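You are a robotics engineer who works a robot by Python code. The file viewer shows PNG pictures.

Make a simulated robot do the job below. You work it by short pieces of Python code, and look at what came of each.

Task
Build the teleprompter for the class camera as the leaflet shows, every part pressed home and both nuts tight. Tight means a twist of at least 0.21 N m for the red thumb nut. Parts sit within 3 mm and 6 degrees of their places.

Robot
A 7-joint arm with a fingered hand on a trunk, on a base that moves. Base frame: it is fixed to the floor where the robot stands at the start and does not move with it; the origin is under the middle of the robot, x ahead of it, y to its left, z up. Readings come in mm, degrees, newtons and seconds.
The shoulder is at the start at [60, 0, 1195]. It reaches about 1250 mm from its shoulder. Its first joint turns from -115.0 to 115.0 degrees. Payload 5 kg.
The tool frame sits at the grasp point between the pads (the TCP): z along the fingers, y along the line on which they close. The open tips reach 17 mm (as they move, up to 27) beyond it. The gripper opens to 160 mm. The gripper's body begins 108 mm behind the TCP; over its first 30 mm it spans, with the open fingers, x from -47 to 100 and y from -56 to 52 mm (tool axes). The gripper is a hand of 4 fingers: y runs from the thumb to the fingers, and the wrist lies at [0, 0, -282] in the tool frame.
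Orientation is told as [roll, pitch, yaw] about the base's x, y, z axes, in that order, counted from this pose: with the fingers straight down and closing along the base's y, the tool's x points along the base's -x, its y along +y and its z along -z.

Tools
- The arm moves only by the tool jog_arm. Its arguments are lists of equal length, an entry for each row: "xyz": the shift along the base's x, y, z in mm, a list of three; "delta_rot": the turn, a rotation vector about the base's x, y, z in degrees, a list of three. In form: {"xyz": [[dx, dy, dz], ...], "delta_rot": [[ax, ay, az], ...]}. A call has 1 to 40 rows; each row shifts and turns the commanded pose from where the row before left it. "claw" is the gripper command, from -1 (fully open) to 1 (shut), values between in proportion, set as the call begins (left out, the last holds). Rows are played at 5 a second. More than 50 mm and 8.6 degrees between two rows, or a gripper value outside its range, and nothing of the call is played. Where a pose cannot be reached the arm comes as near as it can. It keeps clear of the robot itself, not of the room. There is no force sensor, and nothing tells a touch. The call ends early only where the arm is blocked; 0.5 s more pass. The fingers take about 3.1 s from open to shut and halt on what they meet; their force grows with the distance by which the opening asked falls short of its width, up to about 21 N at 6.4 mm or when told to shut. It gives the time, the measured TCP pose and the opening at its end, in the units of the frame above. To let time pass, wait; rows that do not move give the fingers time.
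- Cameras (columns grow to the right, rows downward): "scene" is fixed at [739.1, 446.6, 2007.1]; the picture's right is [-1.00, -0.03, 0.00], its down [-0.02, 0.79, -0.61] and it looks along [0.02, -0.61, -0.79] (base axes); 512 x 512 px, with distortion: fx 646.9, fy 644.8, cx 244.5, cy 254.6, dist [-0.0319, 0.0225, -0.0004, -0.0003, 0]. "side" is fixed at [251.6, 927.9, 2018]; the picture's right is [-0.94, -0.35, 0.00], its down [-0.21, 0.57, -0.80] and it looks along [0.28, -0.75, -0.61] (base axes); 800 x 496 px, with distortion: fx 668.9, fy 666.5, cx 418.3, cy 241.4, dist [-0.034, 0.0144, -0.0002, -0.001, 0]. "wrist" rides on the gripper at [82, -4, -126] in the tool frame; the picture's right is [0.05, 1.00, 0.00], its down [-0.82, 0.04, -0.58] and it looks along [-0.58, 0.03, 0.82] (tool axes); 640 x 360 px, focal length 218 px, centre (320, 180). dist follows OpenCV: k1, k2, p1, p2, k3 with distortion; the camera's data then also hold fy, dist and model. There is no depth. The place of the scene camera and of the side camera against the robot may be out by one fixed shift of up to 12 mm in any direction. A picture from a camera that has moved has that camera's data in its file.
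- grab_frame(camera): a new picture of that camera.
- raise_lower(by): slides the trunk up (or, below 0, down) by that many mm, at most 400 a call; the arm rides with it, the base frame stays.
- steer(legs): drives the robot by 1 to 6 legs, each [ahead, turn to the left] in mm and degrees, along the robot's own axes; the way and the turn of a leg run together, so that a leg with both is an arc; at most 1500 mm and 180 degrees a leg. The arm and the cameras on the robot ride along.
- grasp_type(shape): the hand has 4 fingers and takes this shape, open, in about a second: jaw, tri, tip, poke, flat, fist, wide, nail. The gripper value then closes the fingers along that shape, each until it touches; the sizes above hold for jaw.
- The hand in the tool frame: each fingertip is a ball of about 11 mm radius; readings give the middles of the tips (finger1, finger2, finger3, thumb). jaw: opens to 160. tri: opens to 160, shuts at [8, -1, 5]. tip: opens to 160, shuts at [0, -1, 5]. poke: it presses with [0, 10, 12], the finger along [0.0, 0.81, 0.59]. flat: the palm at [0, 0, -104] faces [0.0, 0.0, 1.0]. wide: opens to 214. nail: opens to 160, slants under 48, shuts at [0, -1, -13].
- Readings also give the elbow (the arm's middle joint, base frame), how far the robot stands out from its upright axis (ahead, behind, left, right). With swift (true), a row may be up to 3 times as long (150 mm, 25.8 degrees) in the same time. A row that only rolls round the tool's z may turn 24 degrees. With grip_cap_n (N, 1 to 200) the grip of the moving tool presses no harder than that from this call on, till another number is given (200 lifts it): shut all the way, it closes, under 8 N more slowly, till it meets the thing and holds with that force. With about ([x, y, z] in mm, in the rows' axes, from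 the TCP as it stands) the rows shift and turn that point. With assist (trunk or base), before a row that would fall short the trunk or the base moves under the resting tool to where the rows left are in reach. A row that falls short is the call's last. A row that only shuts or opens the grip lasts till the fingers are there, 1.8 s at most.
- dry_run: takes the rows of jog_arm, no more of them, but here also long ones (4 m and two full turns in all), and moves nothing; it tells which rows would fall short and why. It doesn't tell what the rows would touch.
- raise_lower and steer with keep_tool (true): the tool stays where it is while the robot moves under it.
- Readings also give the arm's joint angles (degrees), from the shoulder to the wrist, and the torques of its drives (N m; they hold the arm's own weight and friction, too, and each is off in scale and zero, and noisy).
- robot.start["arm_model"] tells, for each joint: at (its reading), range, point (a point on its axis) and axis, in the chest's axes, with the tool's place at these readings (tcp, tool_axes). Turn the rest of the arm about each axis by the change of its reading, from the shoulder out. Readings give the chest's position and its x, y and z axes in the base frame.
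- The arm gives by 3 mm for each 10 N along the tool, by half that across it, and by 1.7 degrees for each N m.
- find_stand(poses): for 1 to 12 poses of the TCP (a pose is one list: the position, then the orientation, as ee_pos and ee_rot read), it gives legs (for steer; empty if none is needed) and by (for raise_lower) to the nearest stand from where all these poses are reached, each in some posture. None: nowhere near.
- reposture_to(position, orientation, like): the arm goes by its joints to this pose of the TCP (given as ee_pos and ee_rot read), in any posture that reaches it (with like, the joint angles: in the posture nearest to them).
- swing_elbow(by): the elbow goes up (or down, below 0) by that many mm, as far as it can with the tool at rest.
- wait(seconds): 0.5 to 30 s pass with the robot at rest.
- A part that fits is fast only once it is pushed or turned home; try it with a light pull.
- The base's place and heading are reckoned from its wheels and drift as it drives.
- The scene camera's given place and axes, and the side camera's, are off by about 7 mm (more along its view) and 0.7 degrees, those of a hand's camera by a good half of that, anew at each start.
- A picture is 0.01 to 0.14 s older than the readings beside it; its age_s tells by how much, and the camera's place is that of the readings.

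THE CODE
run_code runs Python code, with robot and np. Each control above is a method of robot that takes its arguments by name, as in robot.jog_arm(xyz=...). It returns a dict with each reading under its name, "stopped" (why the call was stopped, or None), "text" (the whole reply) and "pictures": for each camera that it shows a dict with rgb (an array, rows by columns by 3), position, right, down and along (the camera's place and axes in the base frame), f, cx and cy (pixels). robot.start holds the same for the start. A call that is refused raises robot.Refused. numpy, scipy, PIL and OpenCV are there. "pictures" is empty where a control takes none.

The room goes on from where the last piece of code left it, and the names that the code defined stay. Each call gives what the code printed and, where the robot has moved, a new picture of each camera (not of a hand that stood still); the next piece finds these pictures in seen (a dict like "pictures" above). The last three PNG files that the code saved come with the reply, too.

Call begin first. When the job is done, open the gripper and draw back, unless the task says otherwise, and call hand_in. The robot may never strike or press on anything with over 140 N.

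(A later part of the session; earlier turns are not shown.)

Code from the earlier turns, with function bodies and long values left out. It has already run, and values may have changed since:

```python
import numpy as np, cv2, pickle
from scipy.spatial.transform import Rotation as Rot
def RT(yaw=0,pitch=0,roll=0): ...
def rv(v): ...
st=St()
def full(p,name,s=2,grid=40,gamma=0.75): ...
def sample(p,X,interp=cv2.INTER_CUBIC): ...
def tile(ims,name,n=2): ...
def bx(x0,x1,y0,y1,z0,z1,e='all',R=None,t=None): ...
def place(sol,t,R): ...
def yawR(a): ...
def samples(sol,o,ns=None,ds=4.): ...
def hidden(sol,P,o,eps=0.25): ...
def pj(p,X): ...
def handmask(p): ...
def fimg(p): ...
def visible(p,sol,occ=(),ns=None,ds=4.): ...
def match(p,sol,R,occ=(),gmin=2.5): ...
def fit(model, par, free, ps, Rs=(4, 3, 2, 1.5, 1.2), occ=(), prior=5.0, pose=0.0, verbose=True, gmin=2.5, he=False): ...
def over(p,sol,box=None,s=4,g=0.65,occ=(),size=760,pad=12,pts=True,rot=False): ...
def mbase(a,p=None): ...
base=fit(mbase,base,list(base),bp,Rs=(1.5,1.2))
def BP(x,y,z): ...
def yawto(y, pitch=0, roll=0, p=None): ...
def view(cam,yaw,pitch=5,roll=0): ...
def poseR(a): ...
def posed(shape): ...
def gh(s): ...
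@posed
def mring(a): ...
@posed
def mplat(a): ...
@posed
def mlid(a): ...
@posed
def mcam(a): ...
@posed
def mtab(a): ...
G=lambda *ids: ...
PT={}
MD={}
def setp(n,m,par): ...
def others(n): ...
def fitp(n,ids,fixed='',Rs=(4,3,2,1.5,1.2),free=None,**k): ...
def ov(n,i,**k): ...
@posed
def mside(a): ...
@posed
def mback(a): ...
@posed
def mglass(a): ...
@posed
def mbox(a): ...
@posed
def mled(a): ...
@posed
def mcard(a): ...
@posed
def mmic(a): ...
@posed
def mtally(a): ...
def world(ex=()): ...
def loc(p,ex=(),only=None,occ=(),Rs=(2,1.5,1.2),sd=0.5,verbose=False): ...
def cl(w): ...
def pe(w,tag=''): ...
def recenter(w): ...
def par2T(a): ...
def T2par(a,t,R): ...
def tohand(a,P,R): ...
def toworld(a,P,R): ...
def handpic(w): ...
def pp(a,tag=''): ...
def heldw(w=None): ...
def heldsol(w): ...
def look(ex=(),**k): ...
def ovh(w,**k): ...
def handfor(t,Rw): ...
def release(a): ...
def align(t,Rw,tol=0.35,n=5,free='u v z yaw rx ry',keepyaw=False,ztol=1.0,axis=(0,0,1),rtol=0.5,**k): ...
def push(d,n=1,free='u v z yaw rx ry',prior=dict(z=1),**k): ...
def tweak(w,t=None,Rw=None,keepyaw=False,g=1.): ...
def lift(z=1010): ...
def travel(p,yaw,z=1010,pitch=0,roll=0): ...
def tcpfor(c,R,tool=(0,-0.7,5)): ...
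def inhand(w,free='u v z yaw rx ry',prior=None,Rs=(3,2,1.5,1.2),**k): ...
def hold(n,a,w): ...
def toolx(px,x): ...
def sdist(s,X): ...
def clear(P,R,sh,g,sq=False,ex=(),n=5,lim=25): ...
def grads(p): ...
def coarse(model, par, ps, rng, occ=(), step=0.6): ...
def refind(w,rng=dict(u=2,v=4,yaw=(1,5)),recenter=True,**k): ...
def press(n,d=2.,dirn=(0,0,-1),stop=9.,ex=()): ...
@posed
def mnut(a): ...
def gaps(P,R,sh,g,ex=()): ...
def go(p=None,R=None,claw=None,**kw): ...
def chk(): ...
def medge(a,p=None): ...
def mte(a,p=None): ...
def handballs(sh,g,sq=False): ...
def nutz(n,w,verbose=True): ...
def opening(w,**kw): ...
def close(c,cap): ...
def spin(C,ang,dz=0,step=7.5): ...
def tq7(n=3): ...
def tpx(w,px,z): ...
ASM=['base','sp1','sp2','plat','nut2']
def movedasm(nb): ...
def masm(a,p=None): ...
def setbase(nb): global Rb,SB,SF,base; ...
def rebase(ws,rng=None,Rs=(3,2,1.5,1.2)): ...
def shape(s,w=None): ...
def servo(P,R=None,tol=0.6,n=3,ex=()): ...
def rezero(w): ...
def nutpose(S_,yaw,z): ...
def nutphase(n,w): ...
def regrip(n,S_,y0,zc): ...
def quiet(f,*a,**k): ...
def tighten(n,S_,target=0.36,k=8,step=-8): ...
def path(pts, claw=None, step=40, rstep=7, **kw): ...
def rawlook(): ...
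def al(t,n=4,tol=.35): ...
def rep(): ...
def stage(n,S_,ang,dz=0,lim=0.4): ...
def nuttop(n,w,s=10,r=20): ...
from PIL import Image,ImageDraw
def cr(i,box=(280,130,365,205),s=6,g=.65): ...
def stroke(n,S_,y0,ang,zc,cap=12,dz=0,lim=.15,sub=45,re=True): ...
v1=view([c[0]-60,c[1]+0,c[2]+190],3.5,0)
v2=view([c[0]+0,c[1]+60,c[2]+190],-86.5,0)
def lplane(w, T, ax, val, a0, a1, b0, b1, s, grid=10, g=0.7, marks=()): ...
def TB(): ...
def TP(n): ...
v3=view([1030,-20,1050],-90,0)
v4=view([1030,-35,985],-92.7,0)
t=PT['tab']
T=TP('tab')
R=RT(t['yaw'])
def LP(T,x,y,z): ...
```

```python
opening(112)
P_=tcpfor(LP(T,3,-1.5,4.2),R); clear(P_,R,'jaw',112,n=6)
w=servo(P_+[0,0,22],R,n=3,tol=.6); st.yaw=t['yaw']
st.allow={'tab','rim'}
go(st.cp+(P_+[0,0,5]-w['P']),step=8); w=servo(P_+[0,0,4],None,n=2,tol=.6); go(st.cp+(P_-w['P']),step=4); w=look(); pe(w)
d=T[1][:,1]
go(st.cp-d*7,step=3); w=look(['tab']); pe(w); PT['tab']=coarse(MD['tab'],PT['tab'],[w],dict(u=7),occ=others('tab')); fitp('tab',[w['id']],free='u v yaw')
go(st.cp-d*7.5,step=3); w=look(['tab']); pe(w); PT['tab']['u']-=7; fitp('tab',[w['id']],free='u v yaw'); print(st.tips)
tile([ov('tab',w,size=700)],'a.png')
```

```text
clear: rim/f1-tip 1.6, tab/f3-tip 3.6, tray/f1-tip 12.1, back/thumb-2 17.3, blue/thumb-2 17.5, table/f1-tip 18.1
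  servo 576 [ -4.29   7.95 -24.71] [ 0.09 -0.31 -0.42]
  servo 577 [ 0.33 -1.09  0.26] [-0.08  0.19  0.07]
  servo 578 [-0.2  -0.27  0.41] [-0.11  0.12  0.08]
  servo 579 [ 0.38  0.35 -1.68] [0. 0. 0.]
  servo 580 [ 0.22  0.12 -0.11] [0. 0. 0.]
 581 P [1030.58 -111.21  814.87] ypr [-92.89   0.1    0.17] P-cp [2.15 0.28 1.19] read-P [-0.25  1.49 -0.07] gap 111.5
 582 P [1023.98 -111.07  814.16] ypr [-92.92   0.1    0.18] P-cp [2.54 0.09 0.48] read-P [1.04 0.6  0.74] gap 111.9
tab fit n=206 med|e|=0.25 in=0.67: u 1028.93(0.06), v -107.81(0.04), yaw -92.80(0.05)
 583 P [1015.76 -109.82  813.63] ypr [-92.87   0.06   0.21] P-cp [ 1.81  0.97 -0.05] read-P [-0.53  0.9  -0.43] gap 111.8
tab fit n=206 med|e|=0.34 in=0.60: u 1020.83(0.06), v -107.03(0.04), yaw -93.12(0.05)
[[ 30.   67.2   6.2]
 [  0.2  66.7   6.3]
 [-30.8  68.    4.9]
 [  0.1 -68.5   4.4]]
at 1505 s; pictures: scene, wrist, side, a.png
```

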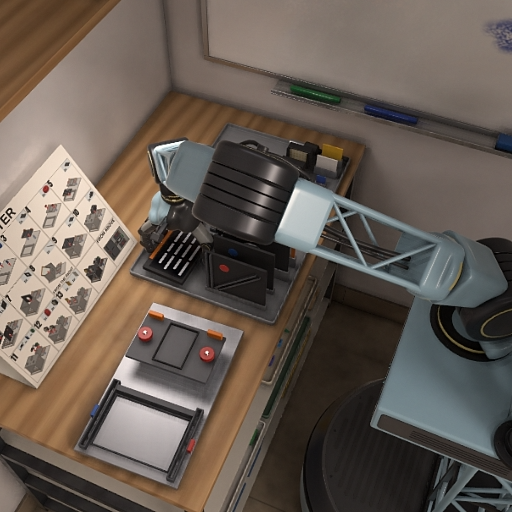

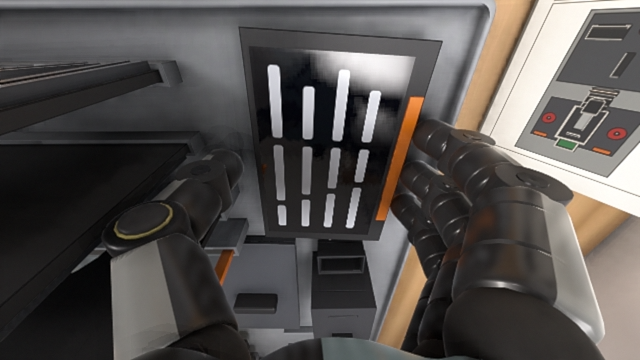

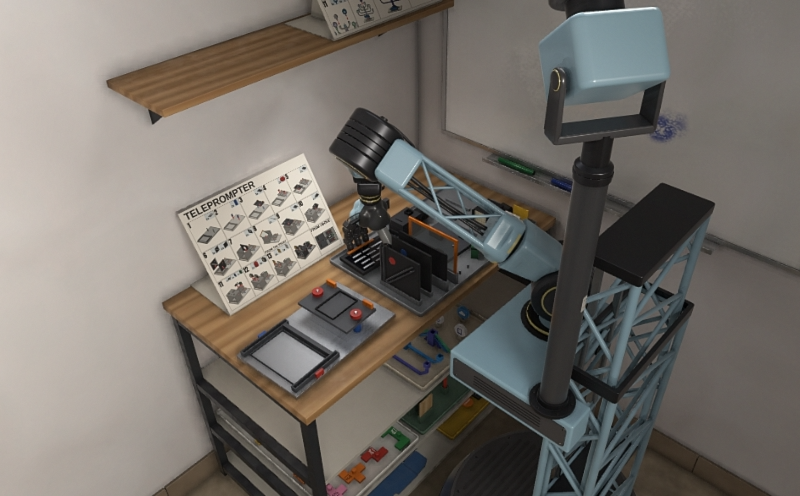

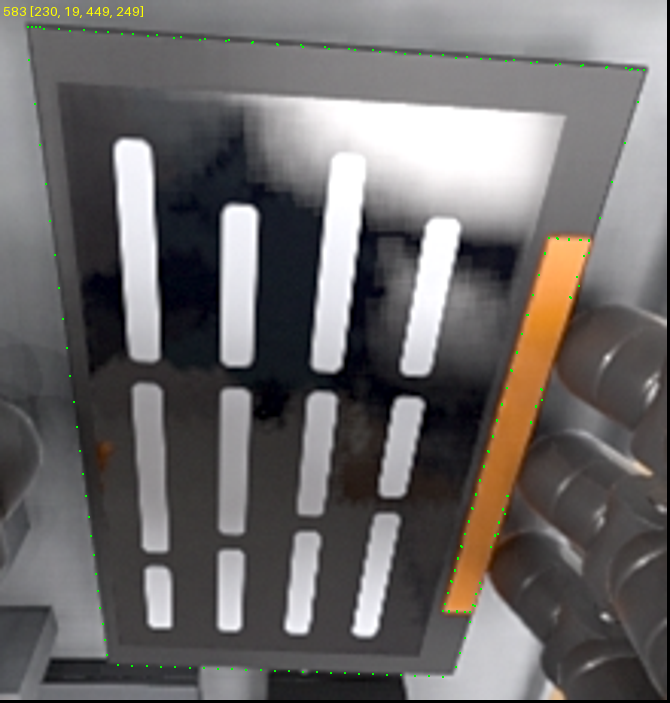

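```python
go(st.cp-d*3,step=3); w=look(['tab']); PT['tab']['u']-=3; fitp('tab',[w['id']],free='u v yaw')
T=TP('tab'); R=RT(PT['tab']['yaw'],0,0.3); P_=tcpfor(LP(T,0,-1.0,-4.3),R); clear(P_,R,'jaw',112,n=6)
go(st.cp+(P_-w['P'])*[1,1,0],step=3); w=servo(P_+[0,0,7],R,n=2,tol=.6); go(st.cp+(P_-w['P']),step=4); w=look(); pe(w); st.w=w
close(90,16); print(st.gap,st.tips)
w=look(['tab']); PT['tab']=coarse(MD['tab'],PT['tab'],[w],dict(u=4),occ=others('tab')); fitp('tab',[w['id']],free='u v yaw'); hold('tab',PT['tab'],w)
go(st.cp+[0,0,15],step=5); w=look(); inhand(w,prior=dict(z=1)); pp(heldw(w)); print(st.gap)
tile([ovh(w)],'a.png')
```

```text
tab fit n=205 med|e|=0.25 in=0.66: u 1018.37(0.06), v -106.73(0.04), yaw -92.96(0.05)
clear: tab/f3-tip 3.7, tray/thumb-tip 3.9, blue/thumb-2 4.7, rim/f1-tip 5.0, table/thumb-tip 9.9, r2/thumb-tip 12.0
  servo 585 [ 0.35  0.45 -0.93] [-0.13 -0.12 -0.08]
  servo 586 [ 0.12  0.2  -0.57] [-0.13 -0.12 -0.07]
 587 P [1018.16 -106.45  806.43] ypr [-92.87   0.08   0.13] P-cp [1.99 0.33 0.97] read-P [ 0.04  1.11 -0.93] gap 112.8
98.2 [[ 30.1  59.1   6.1]
 [  0.5  59.7   6.1]
 [-30.8  60.    5.9]
 [  0.1 -61.8   3.6]]
tab fit n=180 med|e|=0.24 in=0.58: u 1018.10(0.05), v -106.62(0.05), yaw -92.94(0.05)
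in hand u 0.22 v -0.08 z -0.15 yaw -0.10 rx -0.13 ry -0.07
fit n=179 med|e|=0.24 in=0.63: u 0.23(0.05), v -0.23(0.10), z -0.39(0.11), yaw -0.10(0.06), rx 0.09(0.26), ry 0.08(0.10)
 u 1017.39 v -106.41 z 820.42 yaw -93.00 rx 0.10 ry -0.24
98.1
at 1513 s; pictures: scene, wrist, side, a.png
```

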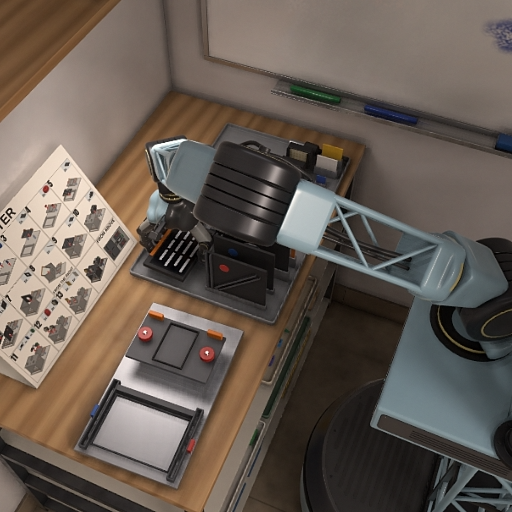

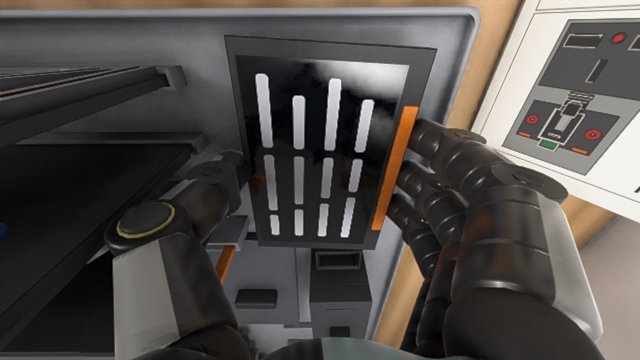

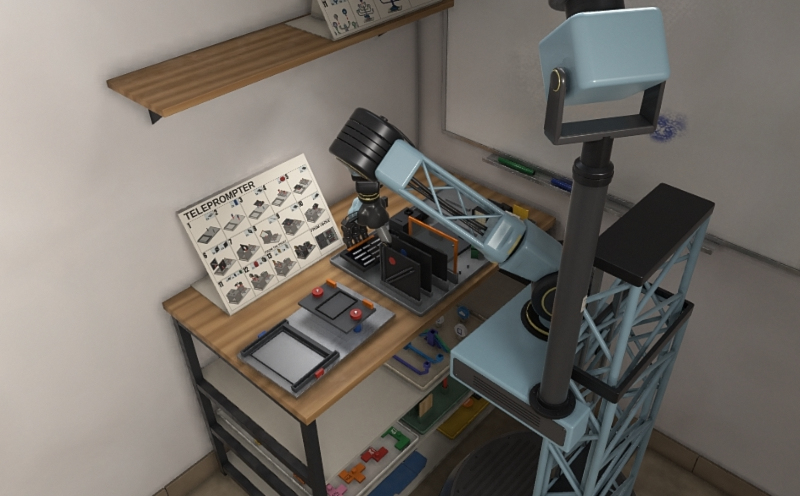

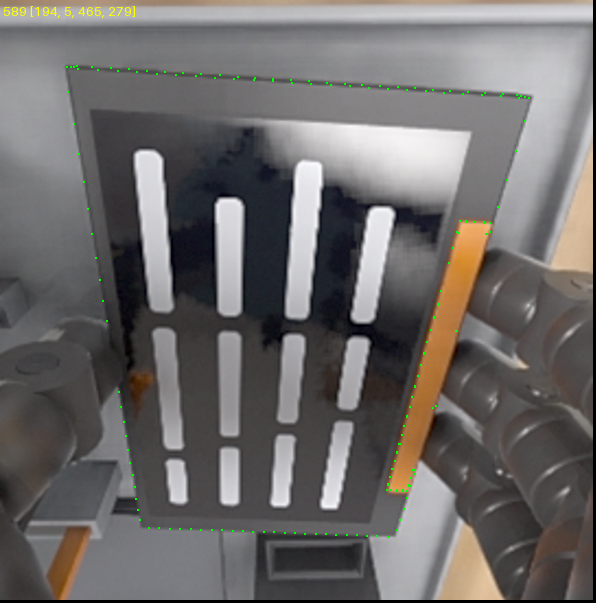

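```python
st.allow=set()
for sh in (22,26,30):
    R=RT(base['yaw'],0,-1.5); P_=BP(0,6+sh,18); print(sh,end=' '); clear(P_,R,'jaw',99,sq=True,n=4); clear(P_,R,'jaw',110,n=4)
go(st.cp+[2,0,85],step=15); go([1005,110,910]); yawto(base['yaw'],0,0,BP(0,32,112)); chk()
go(BP(0,32,45),step=20); w=look(); pe(w); inhand(w,prior=dict(z=1)); pp(heldw(w)); print(TB()[1].T@(par2T(heldw(w))[0]-TB()[0]))
tile([ovh(w),ov('base',w,size=600)],'a.png')
```

```text
22 clear: base/f3-tip 1.7, table/f1-tip 14.0
clear: base/thumb-tip 0.4, table/f1-tip 13.8
26 clear: base/thumb-tip 3.3, table/f1-tip 14.0
clear: base/thumb-tip 2.8, table/f1-tip 13.8
30 clear: base/thumb-tip 3.3, table/f1-tip 14.0
clear: base/thumb-tip 3.5, table/f1-tip 14.0
 590 P [889.13 343.47 839.8 ] ypr [ 3.96 -0.23  0.06] P-cp [2.02 2.33 0.26] read-P [-0.59 -0.01  0.2 ] gap 97.8
fit n=177 med|e|=0.15 in=0.73: u -0.41(0.06), v -0.04(0.09), z -0.39(0.11), yaw -0.29(0.06), rx -0.37(0.23), ry 0.05(0.10)
 u 888.72 v 343.40 z 839.41 yaw 3.67 rx -0.31 ry -0.20
[ 1.74 34.15 44.87]
at 1521 s; pictures: scene, wrist, side, a.png
```

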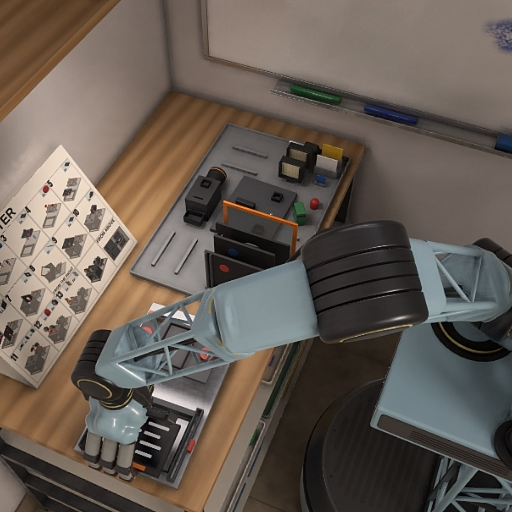

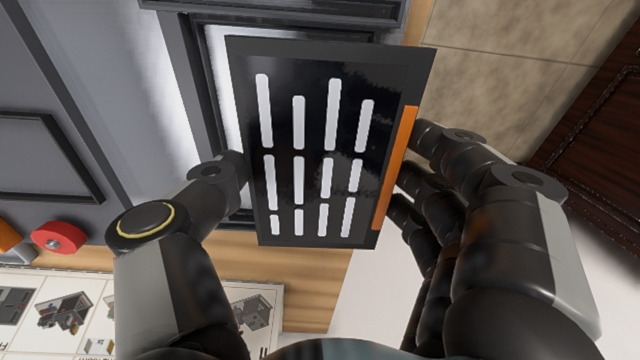

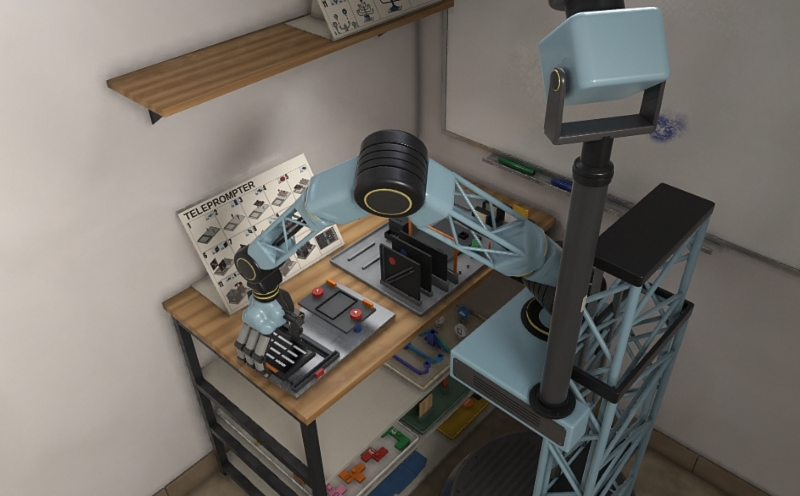

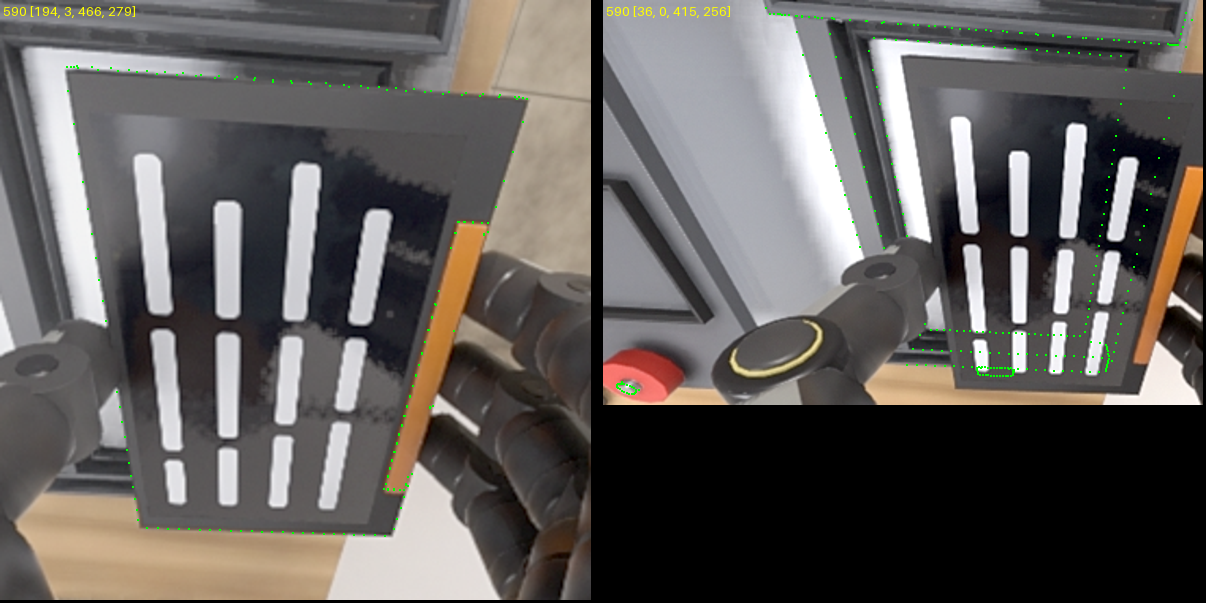

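```python
def bl(a,tag=''):
    t,Rr=par2T(dict(dict(rx=0,ry=0,yaw=0),**a)); Tb=TB(); l=Tb[1].T@(t-Tb[0]); r=Rot.from_matrix(Tb[1].T@Rr).as_rotvec(degrees=True); print(tag,'local',l.round(2),'rot',r.round(2)); return l,r
Rw=yawR(base['yaw'])@rv([-3,0,0])
w=align(BP(0,32.5,23),Rw,tol=.35,n=4,prior=dict(z=1)); bl(heldw(w))
st.allow={'base'}; st.w=w; e0=w['P']-st.cp
for i in range(7):
    go(st.cp+[0,0,-2 if i<3 else -1],step=3); w=look(); inhand(w,prior=dict(z=1),verbose=False); bl(heldw(w),str((w['P']-st.cp-e0).round(1)))
    if (w['P']-st.cp-e0)[2]>1.2: break
print(st.gap,st.tips)
```

```text
align 590 e [ -1.64  -1.75 -21.87] rot [-2.69  0.01 -0.19]
  align 591 e [-0.79  0.63  0.13] rot [0.31 0.14 0.47]
  align 592 e [ 0.32  0.5  -0.12] rot [-0.33 -0.2  -0.09]
  align 593 e [-0.14  0.4  -0.29] rot [ 0.08  0.06 -0.11]
 local [ 0.12 32.09 23.29] rot [-3.09 -0.05  0.11]
[-0.2  0.6 -0.6] local [ 0.01 32.75 20.76] rot [-3.24 -0.02  0.11]
[-0.1  1.1  0.1] local [ 0.1  33.28 19.44] rot [-3.43 -0.17  0.15]
[0.1 0.7 1. ] local [ 0.25 32.83 18.42] rot [-3.16 -0.01  0.13]
[0.1 0.8 1.6] local [ 0.32 32.93 18.08] rot [-3.17  0.03  0.15]
97.6 [[ 30.1  59.1   6.1]
 [  0.5  59.7   6.1]
 [-30.8  60.    5.9]
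 [  0.1 -61.8   3.6]]
at 1529 s; pictures: scene, wrist, side
```

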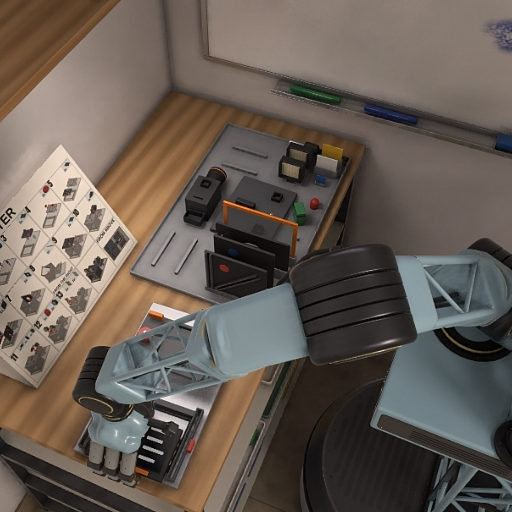

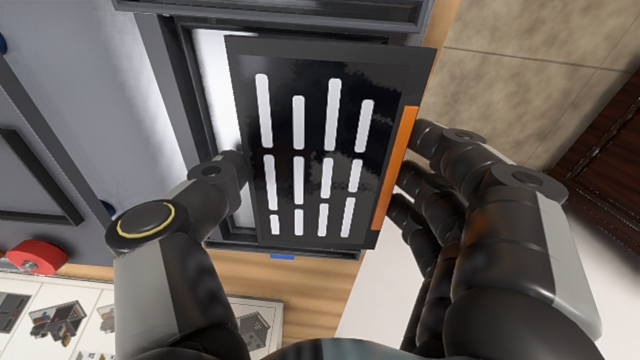

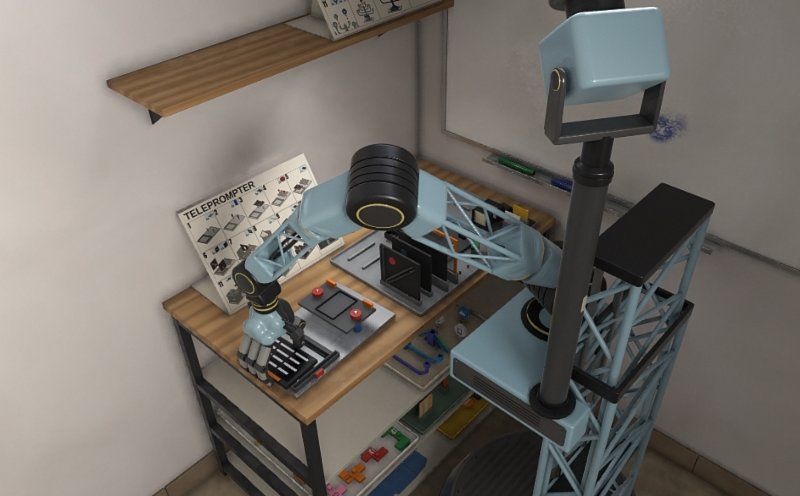

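```python
def pivot(C,rvec,dp=(0,0,0),step=3,rstep=2):
    dR=rv(rvec); off=st.w['P']-st.cp if st.w is not None else 0
    C=np.array(C,float)-off*0; go(C+dR@(st.cp-C)+dp,dR@st.cR,step=step,rstep=rstep)
ex=TB()[1][:,0]
pivot(BP(0,60,5),ex*2.2,dp=(0,0,.6)); w=look(); inhand(w,prior=dict(z=1),verbose=False); bl(heldw(w),str((w['P']-st.cp-e0).round(1)))
a=heldw(w)
opening(108,grip_cap_n=200); a['z']-=2; a['rx']=3.; release(a)
w=look(['tab']); fitp('tab',[w['id']],free='u v z yaw rx ry'); bl(PT['tab'])
tile([ov('tab',w,size=700)],'a.png')
```

```text
[-0.  -0.1  0.8] local [ 0.12 31.47 16.82] rot [-0.78  0.06  0.18]
tab fit n=200 med|e|=0.17 in=0.74: u 887.54(0.07), v 339.98(0.10), z 809.31(0.12), yaw 3.67(0.06), rx 4.93(0.29), ry 0.24(0.11)
 local [ 0.36 30.81 14.77] rot [ 4.94 -0.07  0.19]
at 1532 s; pictures: scene, wrist, side, a.png
```

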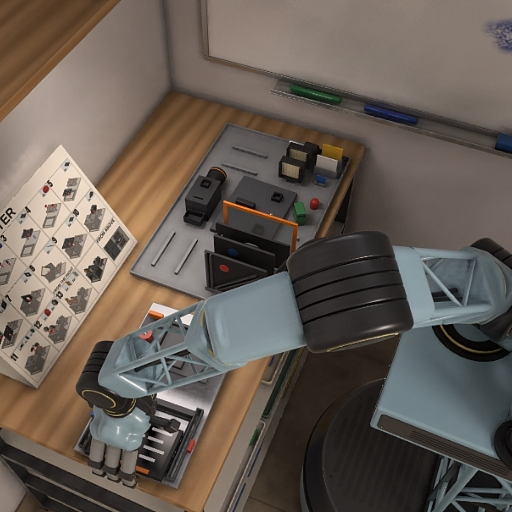

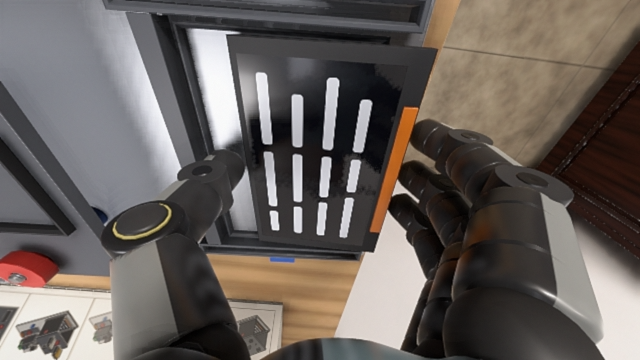

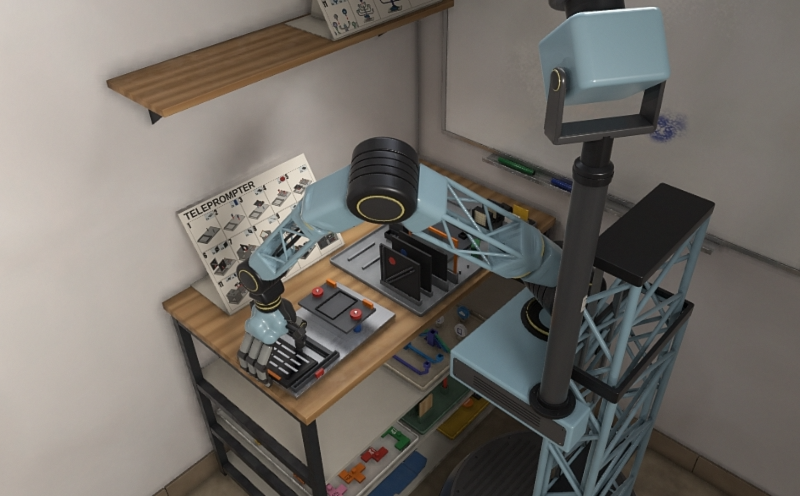

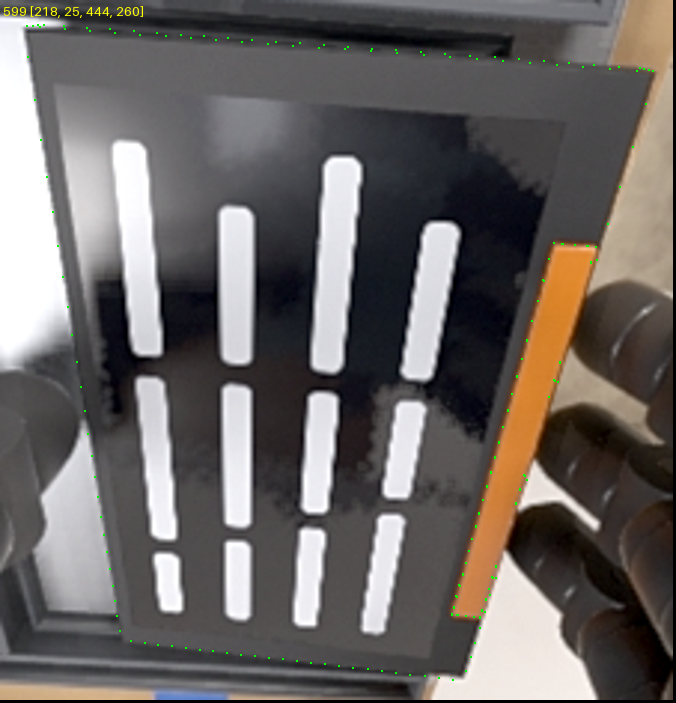

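```python
st.allow={'tab','base'}
R=RT(base['yaw'],0,-10); fp=st.tips[1].copy(); print(fp)
go(st.cp+TB()[1]@[0,1,9],step=4)
P_=tcpfor(BP(0.2,97,17.5),R,fp); go(P_-[0,0,0]-(e0*[1,1,0]),R,step=5,rstep=3); w=servo(P_,R,n=2,tol=.6,ex=['tab']); st.w=w; e0=w['P']-st.cp
ey=TB()[1][:,1]
for dd in (7,7,6,3,2,1.5,1.5,1,1):
    go(st.cp-ey*dd,step=2.5); w=look(['tab']); f=TB()[1].T@(w['P']+w['R']@st.tips[1]-TB()[0])
    l,_=TB()[1].T@(par2T(PT['tab'])[0]-TB()[0]),0; g=dict(PT['tab']); c=BP(l[0],max(6,min(l[1],f[1]-62.5)),l[2]); g.update(u=c[0],v=c[1])
    g=coarse(MD['tab'],g,[w],dict(z=4,v=3),occ=others('tab')); PT['tab']=fit(MD['tab'],g,'u v z yaw rx ry',[w],occ=others('tab'),verbose=False)
    l,r=bl(PT['tab'],'finger %s give %s'%(f.round(1),(w['P']-st.cp-e0).round(1)))
    if l[1]<6.8 or r[0]<2 or (w['P']-st.cp-e0)@ey>1.6: break
tile([ov('tab',w,size=700)],'a.png')
```

```text
[ 0.3 65.   6.5]
  servo 600 [ 0.24 -0.33 -0.15] [-0.06  0.24 -0.47]
  servo 601 [ 0.36 -0.41  0.18] [ 0.17 -0.23  0.03]
finger [ 0.4 89.6 17.8] give [ 0.6 -0.7  0.6] local [ 0.18 27.11 14.64] rot [ 5.19 -0.17  0.08]
finger [ 0.9 83.1 16.7] give [ 1.  -0.2 -0.4] local [-0.34 19.94 14.62] rot [ 5.98 -0.25 -0.22]
finger [ 0.6 77.8 17.7] give [0.7 0.5 0.5] local [-0.9  14.7  15.99] rot [ 7.23 -0.18 -0.33]
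finger [ 0.2 75.1 17.1] give [ 0.3  0.7 -0.1] local [-0.89 11.37 18.48] rot [ 5.24 -0.09 -0.2 ]
finger [ 0.9 72.4 17.3] give [1.  0.1 0.2] local [-0.44  8.31 20.3 ] rot [ 2.57 -0.16 -0.21]
finger [ 0.6 70.3 17.2] give [ 0.8 -0.6  0.1] local [-0.46  4.44 16.59] rot [ 5.17 -1.22 -0.15]
at 1543 s; pictures: scene, wrist, side, a.png
```

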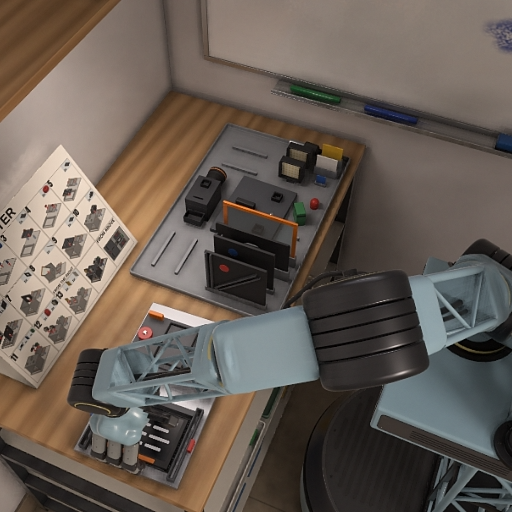

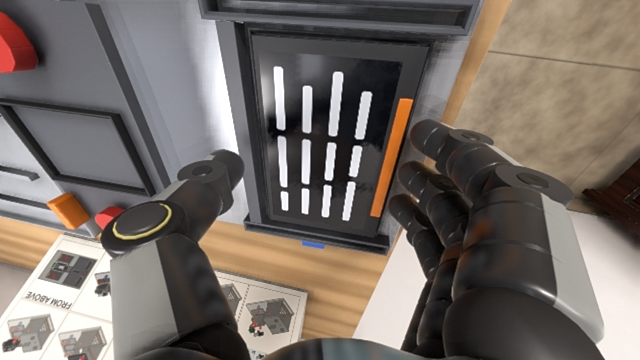

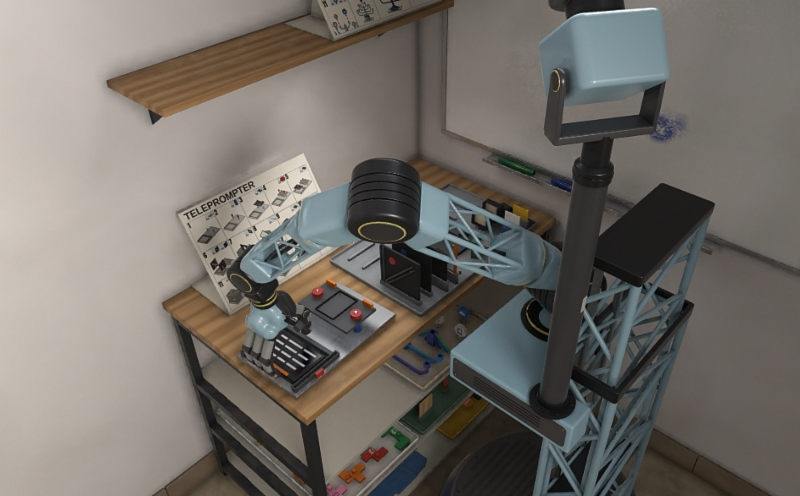

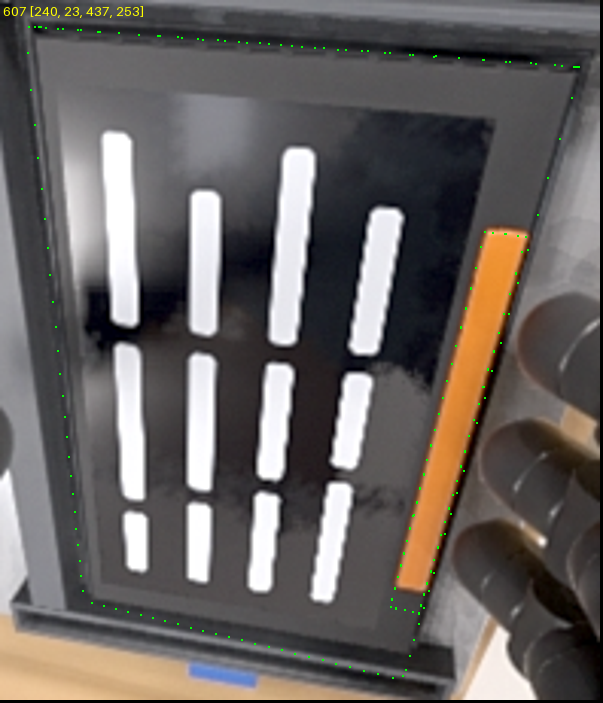

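```python
bars=[(22.6,[(-52,-19),(-14.5,13.5),(18,62.5)]),(3.2,[(-62,-19),(-14.5,20),(25,62.5)]),(-16.2,[(-52,-19),(-14.5,27.5),(32,62.5)]),(-35.6,[(-62,-19),(-14.5,34),(39,62.5)])]
print(MD['tab'](PT['tab'])[1])
def mtab2(a,p=None):
    t,Rr=par2T(a); k=dict(R=Rr,t=t)
    s=[bx(-a['ow'],a['ow'],a['o0'],a['o1'],-.01,a['oh'],**k)]
    for y,xs in bars:
        for x0,x1 in xs: s.append(bx(x0+.3,x1-.3,y+a.get('by',0)-a.get('bh',3.6),y+a.get('by',0)+a.get('bh',3.6),0.2,.3,**k))
    return s
a0=dict(PT['tab'],u=1030.96,v=-107.44,z=805.89,yaw=-92.79,rx=0,ry=0,by=0,bh=3.6); a0=fit(mtab2,a0,'by bh',G(575,574))
go(st.cp+[0,3,30],step=10); 
yawto(base['yaw'],0,0,BP(10,6,80)); w1=look(['tab']); yawto(base['yaw']-90,0,0,BP(0,-10,80)); w2=look(['tab'])
c=BP(0,6,10); a=dict(a0,u=c[0],v=c[1],z=c[2],yaw=base['yaw']); a=fit(mtab2,a,'u v z yaw rx ry',[w1,w2]); bl(a); PT['tab']=a
tile([over(w,mtab2(a),g='auto',size=700) for w in (w1,w2)],'a.png')
```

```text
{'k': 'b', 'lo': array([-50.29,  43.35,   0.  ]), 'hi': array([50.29, 51.09,  0.26]), 'e': 'all', 'R': array([[ 1.  , -0.06, -0.02],
       [ 0.06,  0.99, -0.09],
       [ 0.02,  0.09,  1.  ]]), 't': array([888.33, 313.6 , 811.13])}
fit n=1414 med|e|=0.18 in=0.79: by 0.09(0.02), bh 3.38(0.02)
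fit n=1407 med|e|=0.23 in=0.72: u 888.79(0.05), v 315.40(0.02), z 804.85(0.09), yaw 3.31(0.04), rx 0.06(0.17), ry 0.47(0.14)
 local [ 0.11  6.2  10.32] rot [ 0.08  0.46 -0.17]
at 1550 s; pictures: scene, wrist, side, a.png
```

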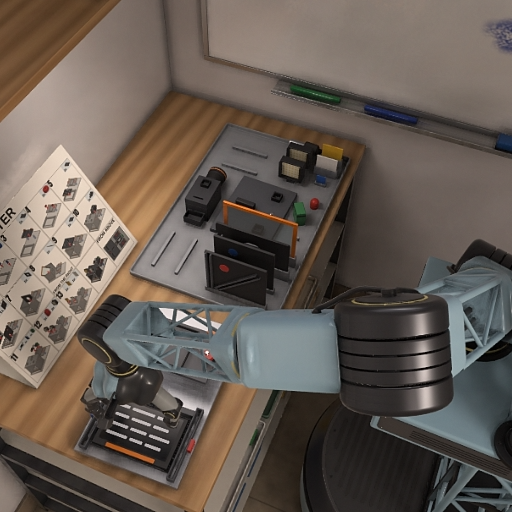

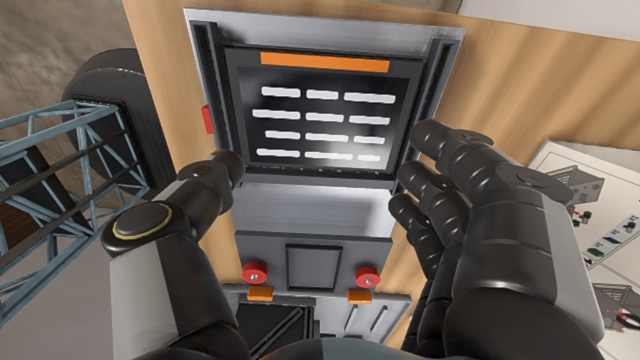

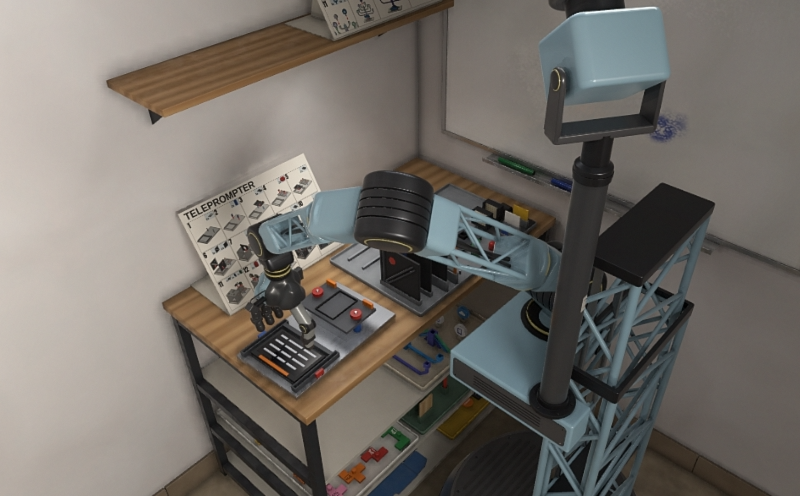

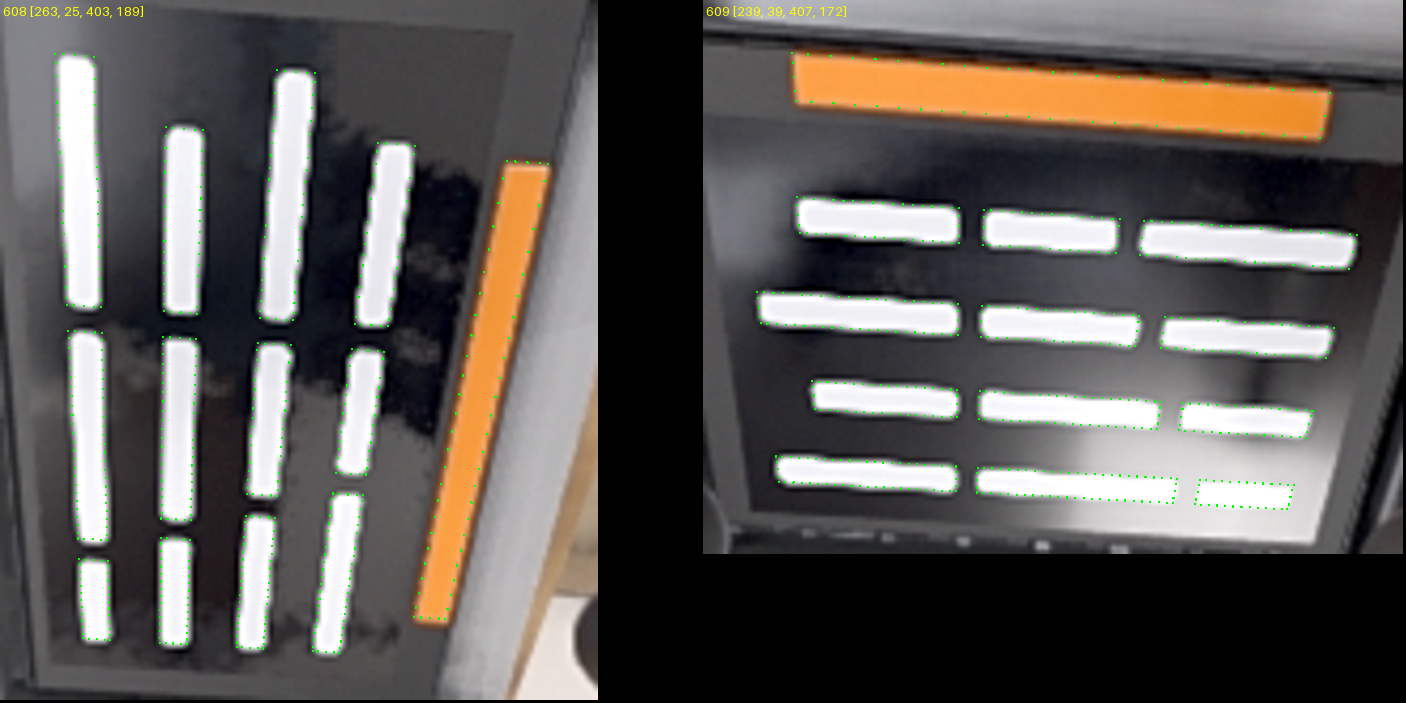

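```python
print([s['e'] for n in ('base','plat','cam','lid','red') for s in MD[n](PT[n])])
def mtab3(a,p=None):
    t,Rr=par2T(a); return [bx(-78,78,-52,52,-10,0,e='',R=Rr,t=t)]+mtab2(a)
MD['tab']=mtab3; PT['tab'].update(rx=0,ry=0); ASM.append('tab')
print(len(over(w2,mtab3(PT['tab']),g='auto',size=100).size))
opening(50); R=RT(base['yaw'],0,1.2); yawto(base['yaw'],0,1.2,BP(0,6,60))
w=servo(BP(0,6,33),R,n=2); st.w=w; st.allow={'tab','base'}
w=press(10,1.5,stop=7.); print(st.tips)
go(st.cp+[0,0,20],step=5); st.allow=set(); go(BP(10,6,80)); w1=look(['tab']); fitp('tab',[w1['id']],free='u v z yaw rx ry'); bl(PT['tab'])
```

```text
['t', 'all', 'all', 'tv', 'all', 'all', 'tv', 't', 'b', '', '', '', '', 'all', 't', 'all', 't', 'all', 't', 'all', 'all', 't', 'all', 'v', 'tv', 'all', 'all', 'all', 'all', 'all', 'all', 'v', 'all', 'v', 'all', 'tb']
2
  servo 610 [ -2.64  -2.39 -27.54] [ 0.1   0.06 -0.35]
  servo 611 [ 0.52 -0.85 -0.37] [ 0.17 -0.    0.14]
612 P [888.44 315.88 826.17] give -0.2 tips [-0.5 35.2  6.9] [ -0.4 -37.8   3.8] tq [-35.76 -10.03]
613 P [889.22 315.21 824.65] give -0.3 tips [-0.5 35.2  6.9] [ -0.4 -37.8   3.8] tq [-35.57 -10.02]
614 P [888.24 314.98 824.42] give 1.0 tips [-0.5 35.2  6.9] [  0.1 -36.9   3.8] tq [-34.37  -9.25]
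615 P [888.26 315.34 824.46] give 2.6 tips [-0.5 35.2  6.9] [  0.2 -38.2   3.8] tq [-31.96  -8.51]
616 P [888.4  315.63 824.04] give 3.6 tips [-0.5 35.2  6.9] [  0.2 -38.2   3.8] tq [-29.91  -8.25]
617 P [888.4  315.26 823.98] give 5.1 tips [-0.5 35.2  6.9] [  0.  -36.9   4.2] tq [-29.24  -7.38]
618 P [888.53 315.43 824.28] give 6.9 tips [-0.5 35.2  6.6] [ -0.2 -38.3   3.2] tq [-25.92  -6.78]
619 P [888.52 315.74 823.9 ] give 8.0 tips [ 0.2 36.5  6.7] [ -0.6 -38.9   3.9] tq [-25.    -5.82]
[[ 29.4  35.6   6.7]
 [  0.2  36.5   6.7]
 [-29.7  34.9   6.2]
 [ -0.6 -38.9   3.9]]
tab fit n=637 med|e|=0.18 in=0.77: u 888.60(0.08), v 315.49(0.04), z 804.91(0.20), yaw 3.36(0.05), rx -0.53(0.37), ry -0.09(0.22)
 local [-0.08  6.3  10.37] rot [-0.53 -0.06 -0.13]
at 1568 s; pictures: scene, wrist, side
```

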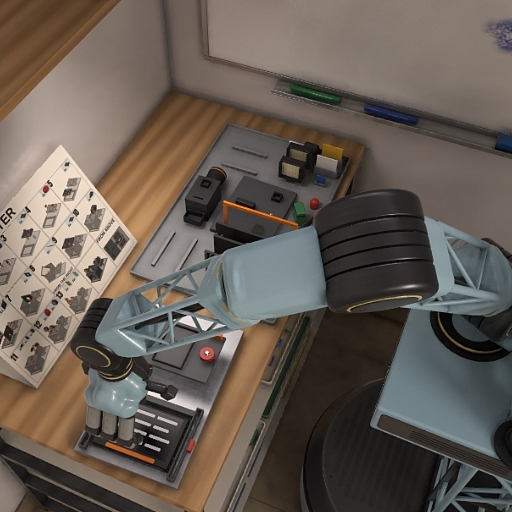

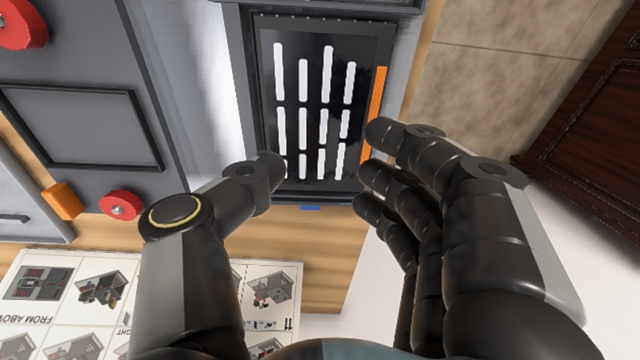

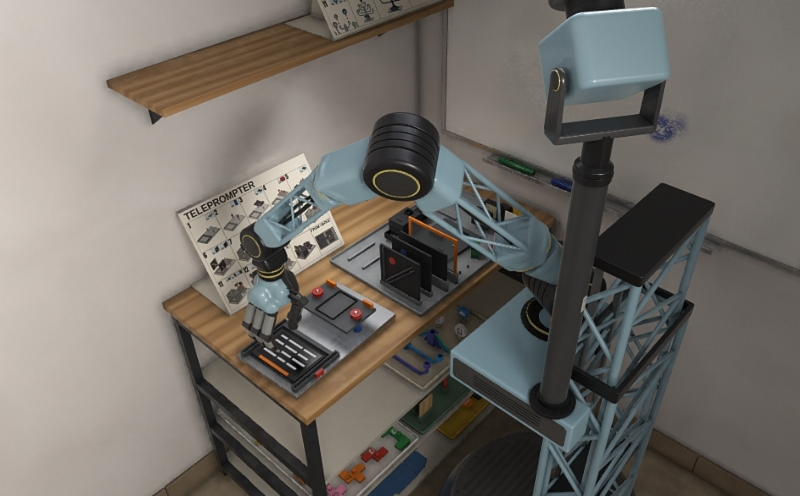

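```python
lift(1010); opening(26)
yawto(0.5,0,5,[851,-50,1010]); w1=look(); yawto(0.5,0,5,[851,-20,975]); w2=look(); yawto(0.5,0,5,[851,-50,955]); w3=look()
fitp('red',[w1['id'],w2['id'],w3['id']],free='u v z yaw rx ry')
print(MD['red'](PT['red']))
T=TP('red'); R=RT(PT['red']['yaw']-90,0,5)
for g in (16,20,26):
  for d in (12,16,20):
    print(g,d,end=' '); clear(tcpfor(LP(T,0,0,-d),R),R,'jaw',g,n=4,lim=15)
tile([ov('red',w,size=700) for w in (w2,w3)],'a.png')
```

```text
red fit n=503 med|e|=0.20 in=0.76: u 851.28(0.11), v -49.77(0.05), z 925.16(0.37), yaw 90.44(0.06), rx -0.29(0.07), ry 0.37(0.29)
[{'k': 'b', 'lo': array([  -2.97,  -69.62, -136.  ]), 'hi': array([ 2.97, 69.62,  0.  ]), 'e': 'all', 'R': array([[-0.01, -1.  ,  0.01],
       [ 1.  , -0.01,  0.01],
       [-0.  ,  0.01,  1.  ]]), 't': array([851.28, -49.77, 925.16])}, {'k': 'b', 'lo': array([   2.97,  -65.1 , -122.  ]), 'hi': array([  8. , -62.3,  -3. ]), 'e': 'v', 'R': array([[-0.01, -1.  ,  0.01],
       [ 1.  , -0.01,  0.01],
       [-0.  ,  0.01,  1.  ]]), 't': array([851.28, -49.77, 925.16])}, {'k': 'b', 'lo': array([  2.97, -67.63,  -6.24]), 'hi': array([ 8.  , 74.65, -3.44]), 'e': 'all', 'R': array([[-0.01, -0.7 ,  0.71],
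       [ 1.  , -0.  ,  0.01],
       [-0.  ,  0.71,  0.7 ]]), 't': array([850.79, -50.14, 850.62])}, {'k': 'b', 'lo': array([   2.97,  -57.31, -122.  ]), 'hi': array([  8.  , -54.51,  -3.  ]), 'e': 'v', 'R': array([[-0.01, -1.  ,  0.01],
       [ 1.  , -0.01,  0.01],
       [-0.  ,  0.01,  1.  ]]), 't': array([851.28, -49.77, 925.16])}, {'k': 'b', 'lo': array([  2.97, -67.63,   3.44]), 'hi': array([ 8.  , 74.65,  6.24]), 'e': 'all', 'R': array([[-0.01, -0.7 ,  0.71],
       [ 1.  , -0.  ,  0.01],
       [-0.  ,  0.71,  0.7 ]]), 't': array([850.79, -50.14, 850.62])}, {'k': 'c', 'c': array([0., 0.]), 'r': 11.45422607890509, 'z0': -3.06705091009329, 'z1': 3.06705091009329, 'e': 'tb', 'R': array([[-0.01, -1.  , -0.01],
       [-0.01, -0.01,  1.  ],
       [-1.  ,  0.01, -0.  ]]), 't': array([876.15, -49.75, 889.7 ])}]
16 12 clear: blue/thumb-1 -1.0, red/thumb-tip 5.0
16 16 clear: blue/thumb-1 -3.5, red/thumb-tip 5.0
16 20 clear: blue/thumb-1 -6.8, red/thumb-tip 5.0
20 12 clear: blue/thumb-1 -2.6, red/thumb-tip 7.0
20 16 clear: blue/thumb-1 -4.4, red/thumb-tip 7.0
20 20 clear: blue/thumb-1 -7.8, red/thumb-tip 7.0
26 12 clear: blue/thumb-1 -4.6, red/thumb-tip 10.0
26 16 clear: blue/thumb-1 -6.9, red/thumb-tip 10.0
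26 20 clear: blue/thumb-1 -8.8, red/f1-tip 9.5
at 1578 s; pictures: scene, wrist, side, a.png
```

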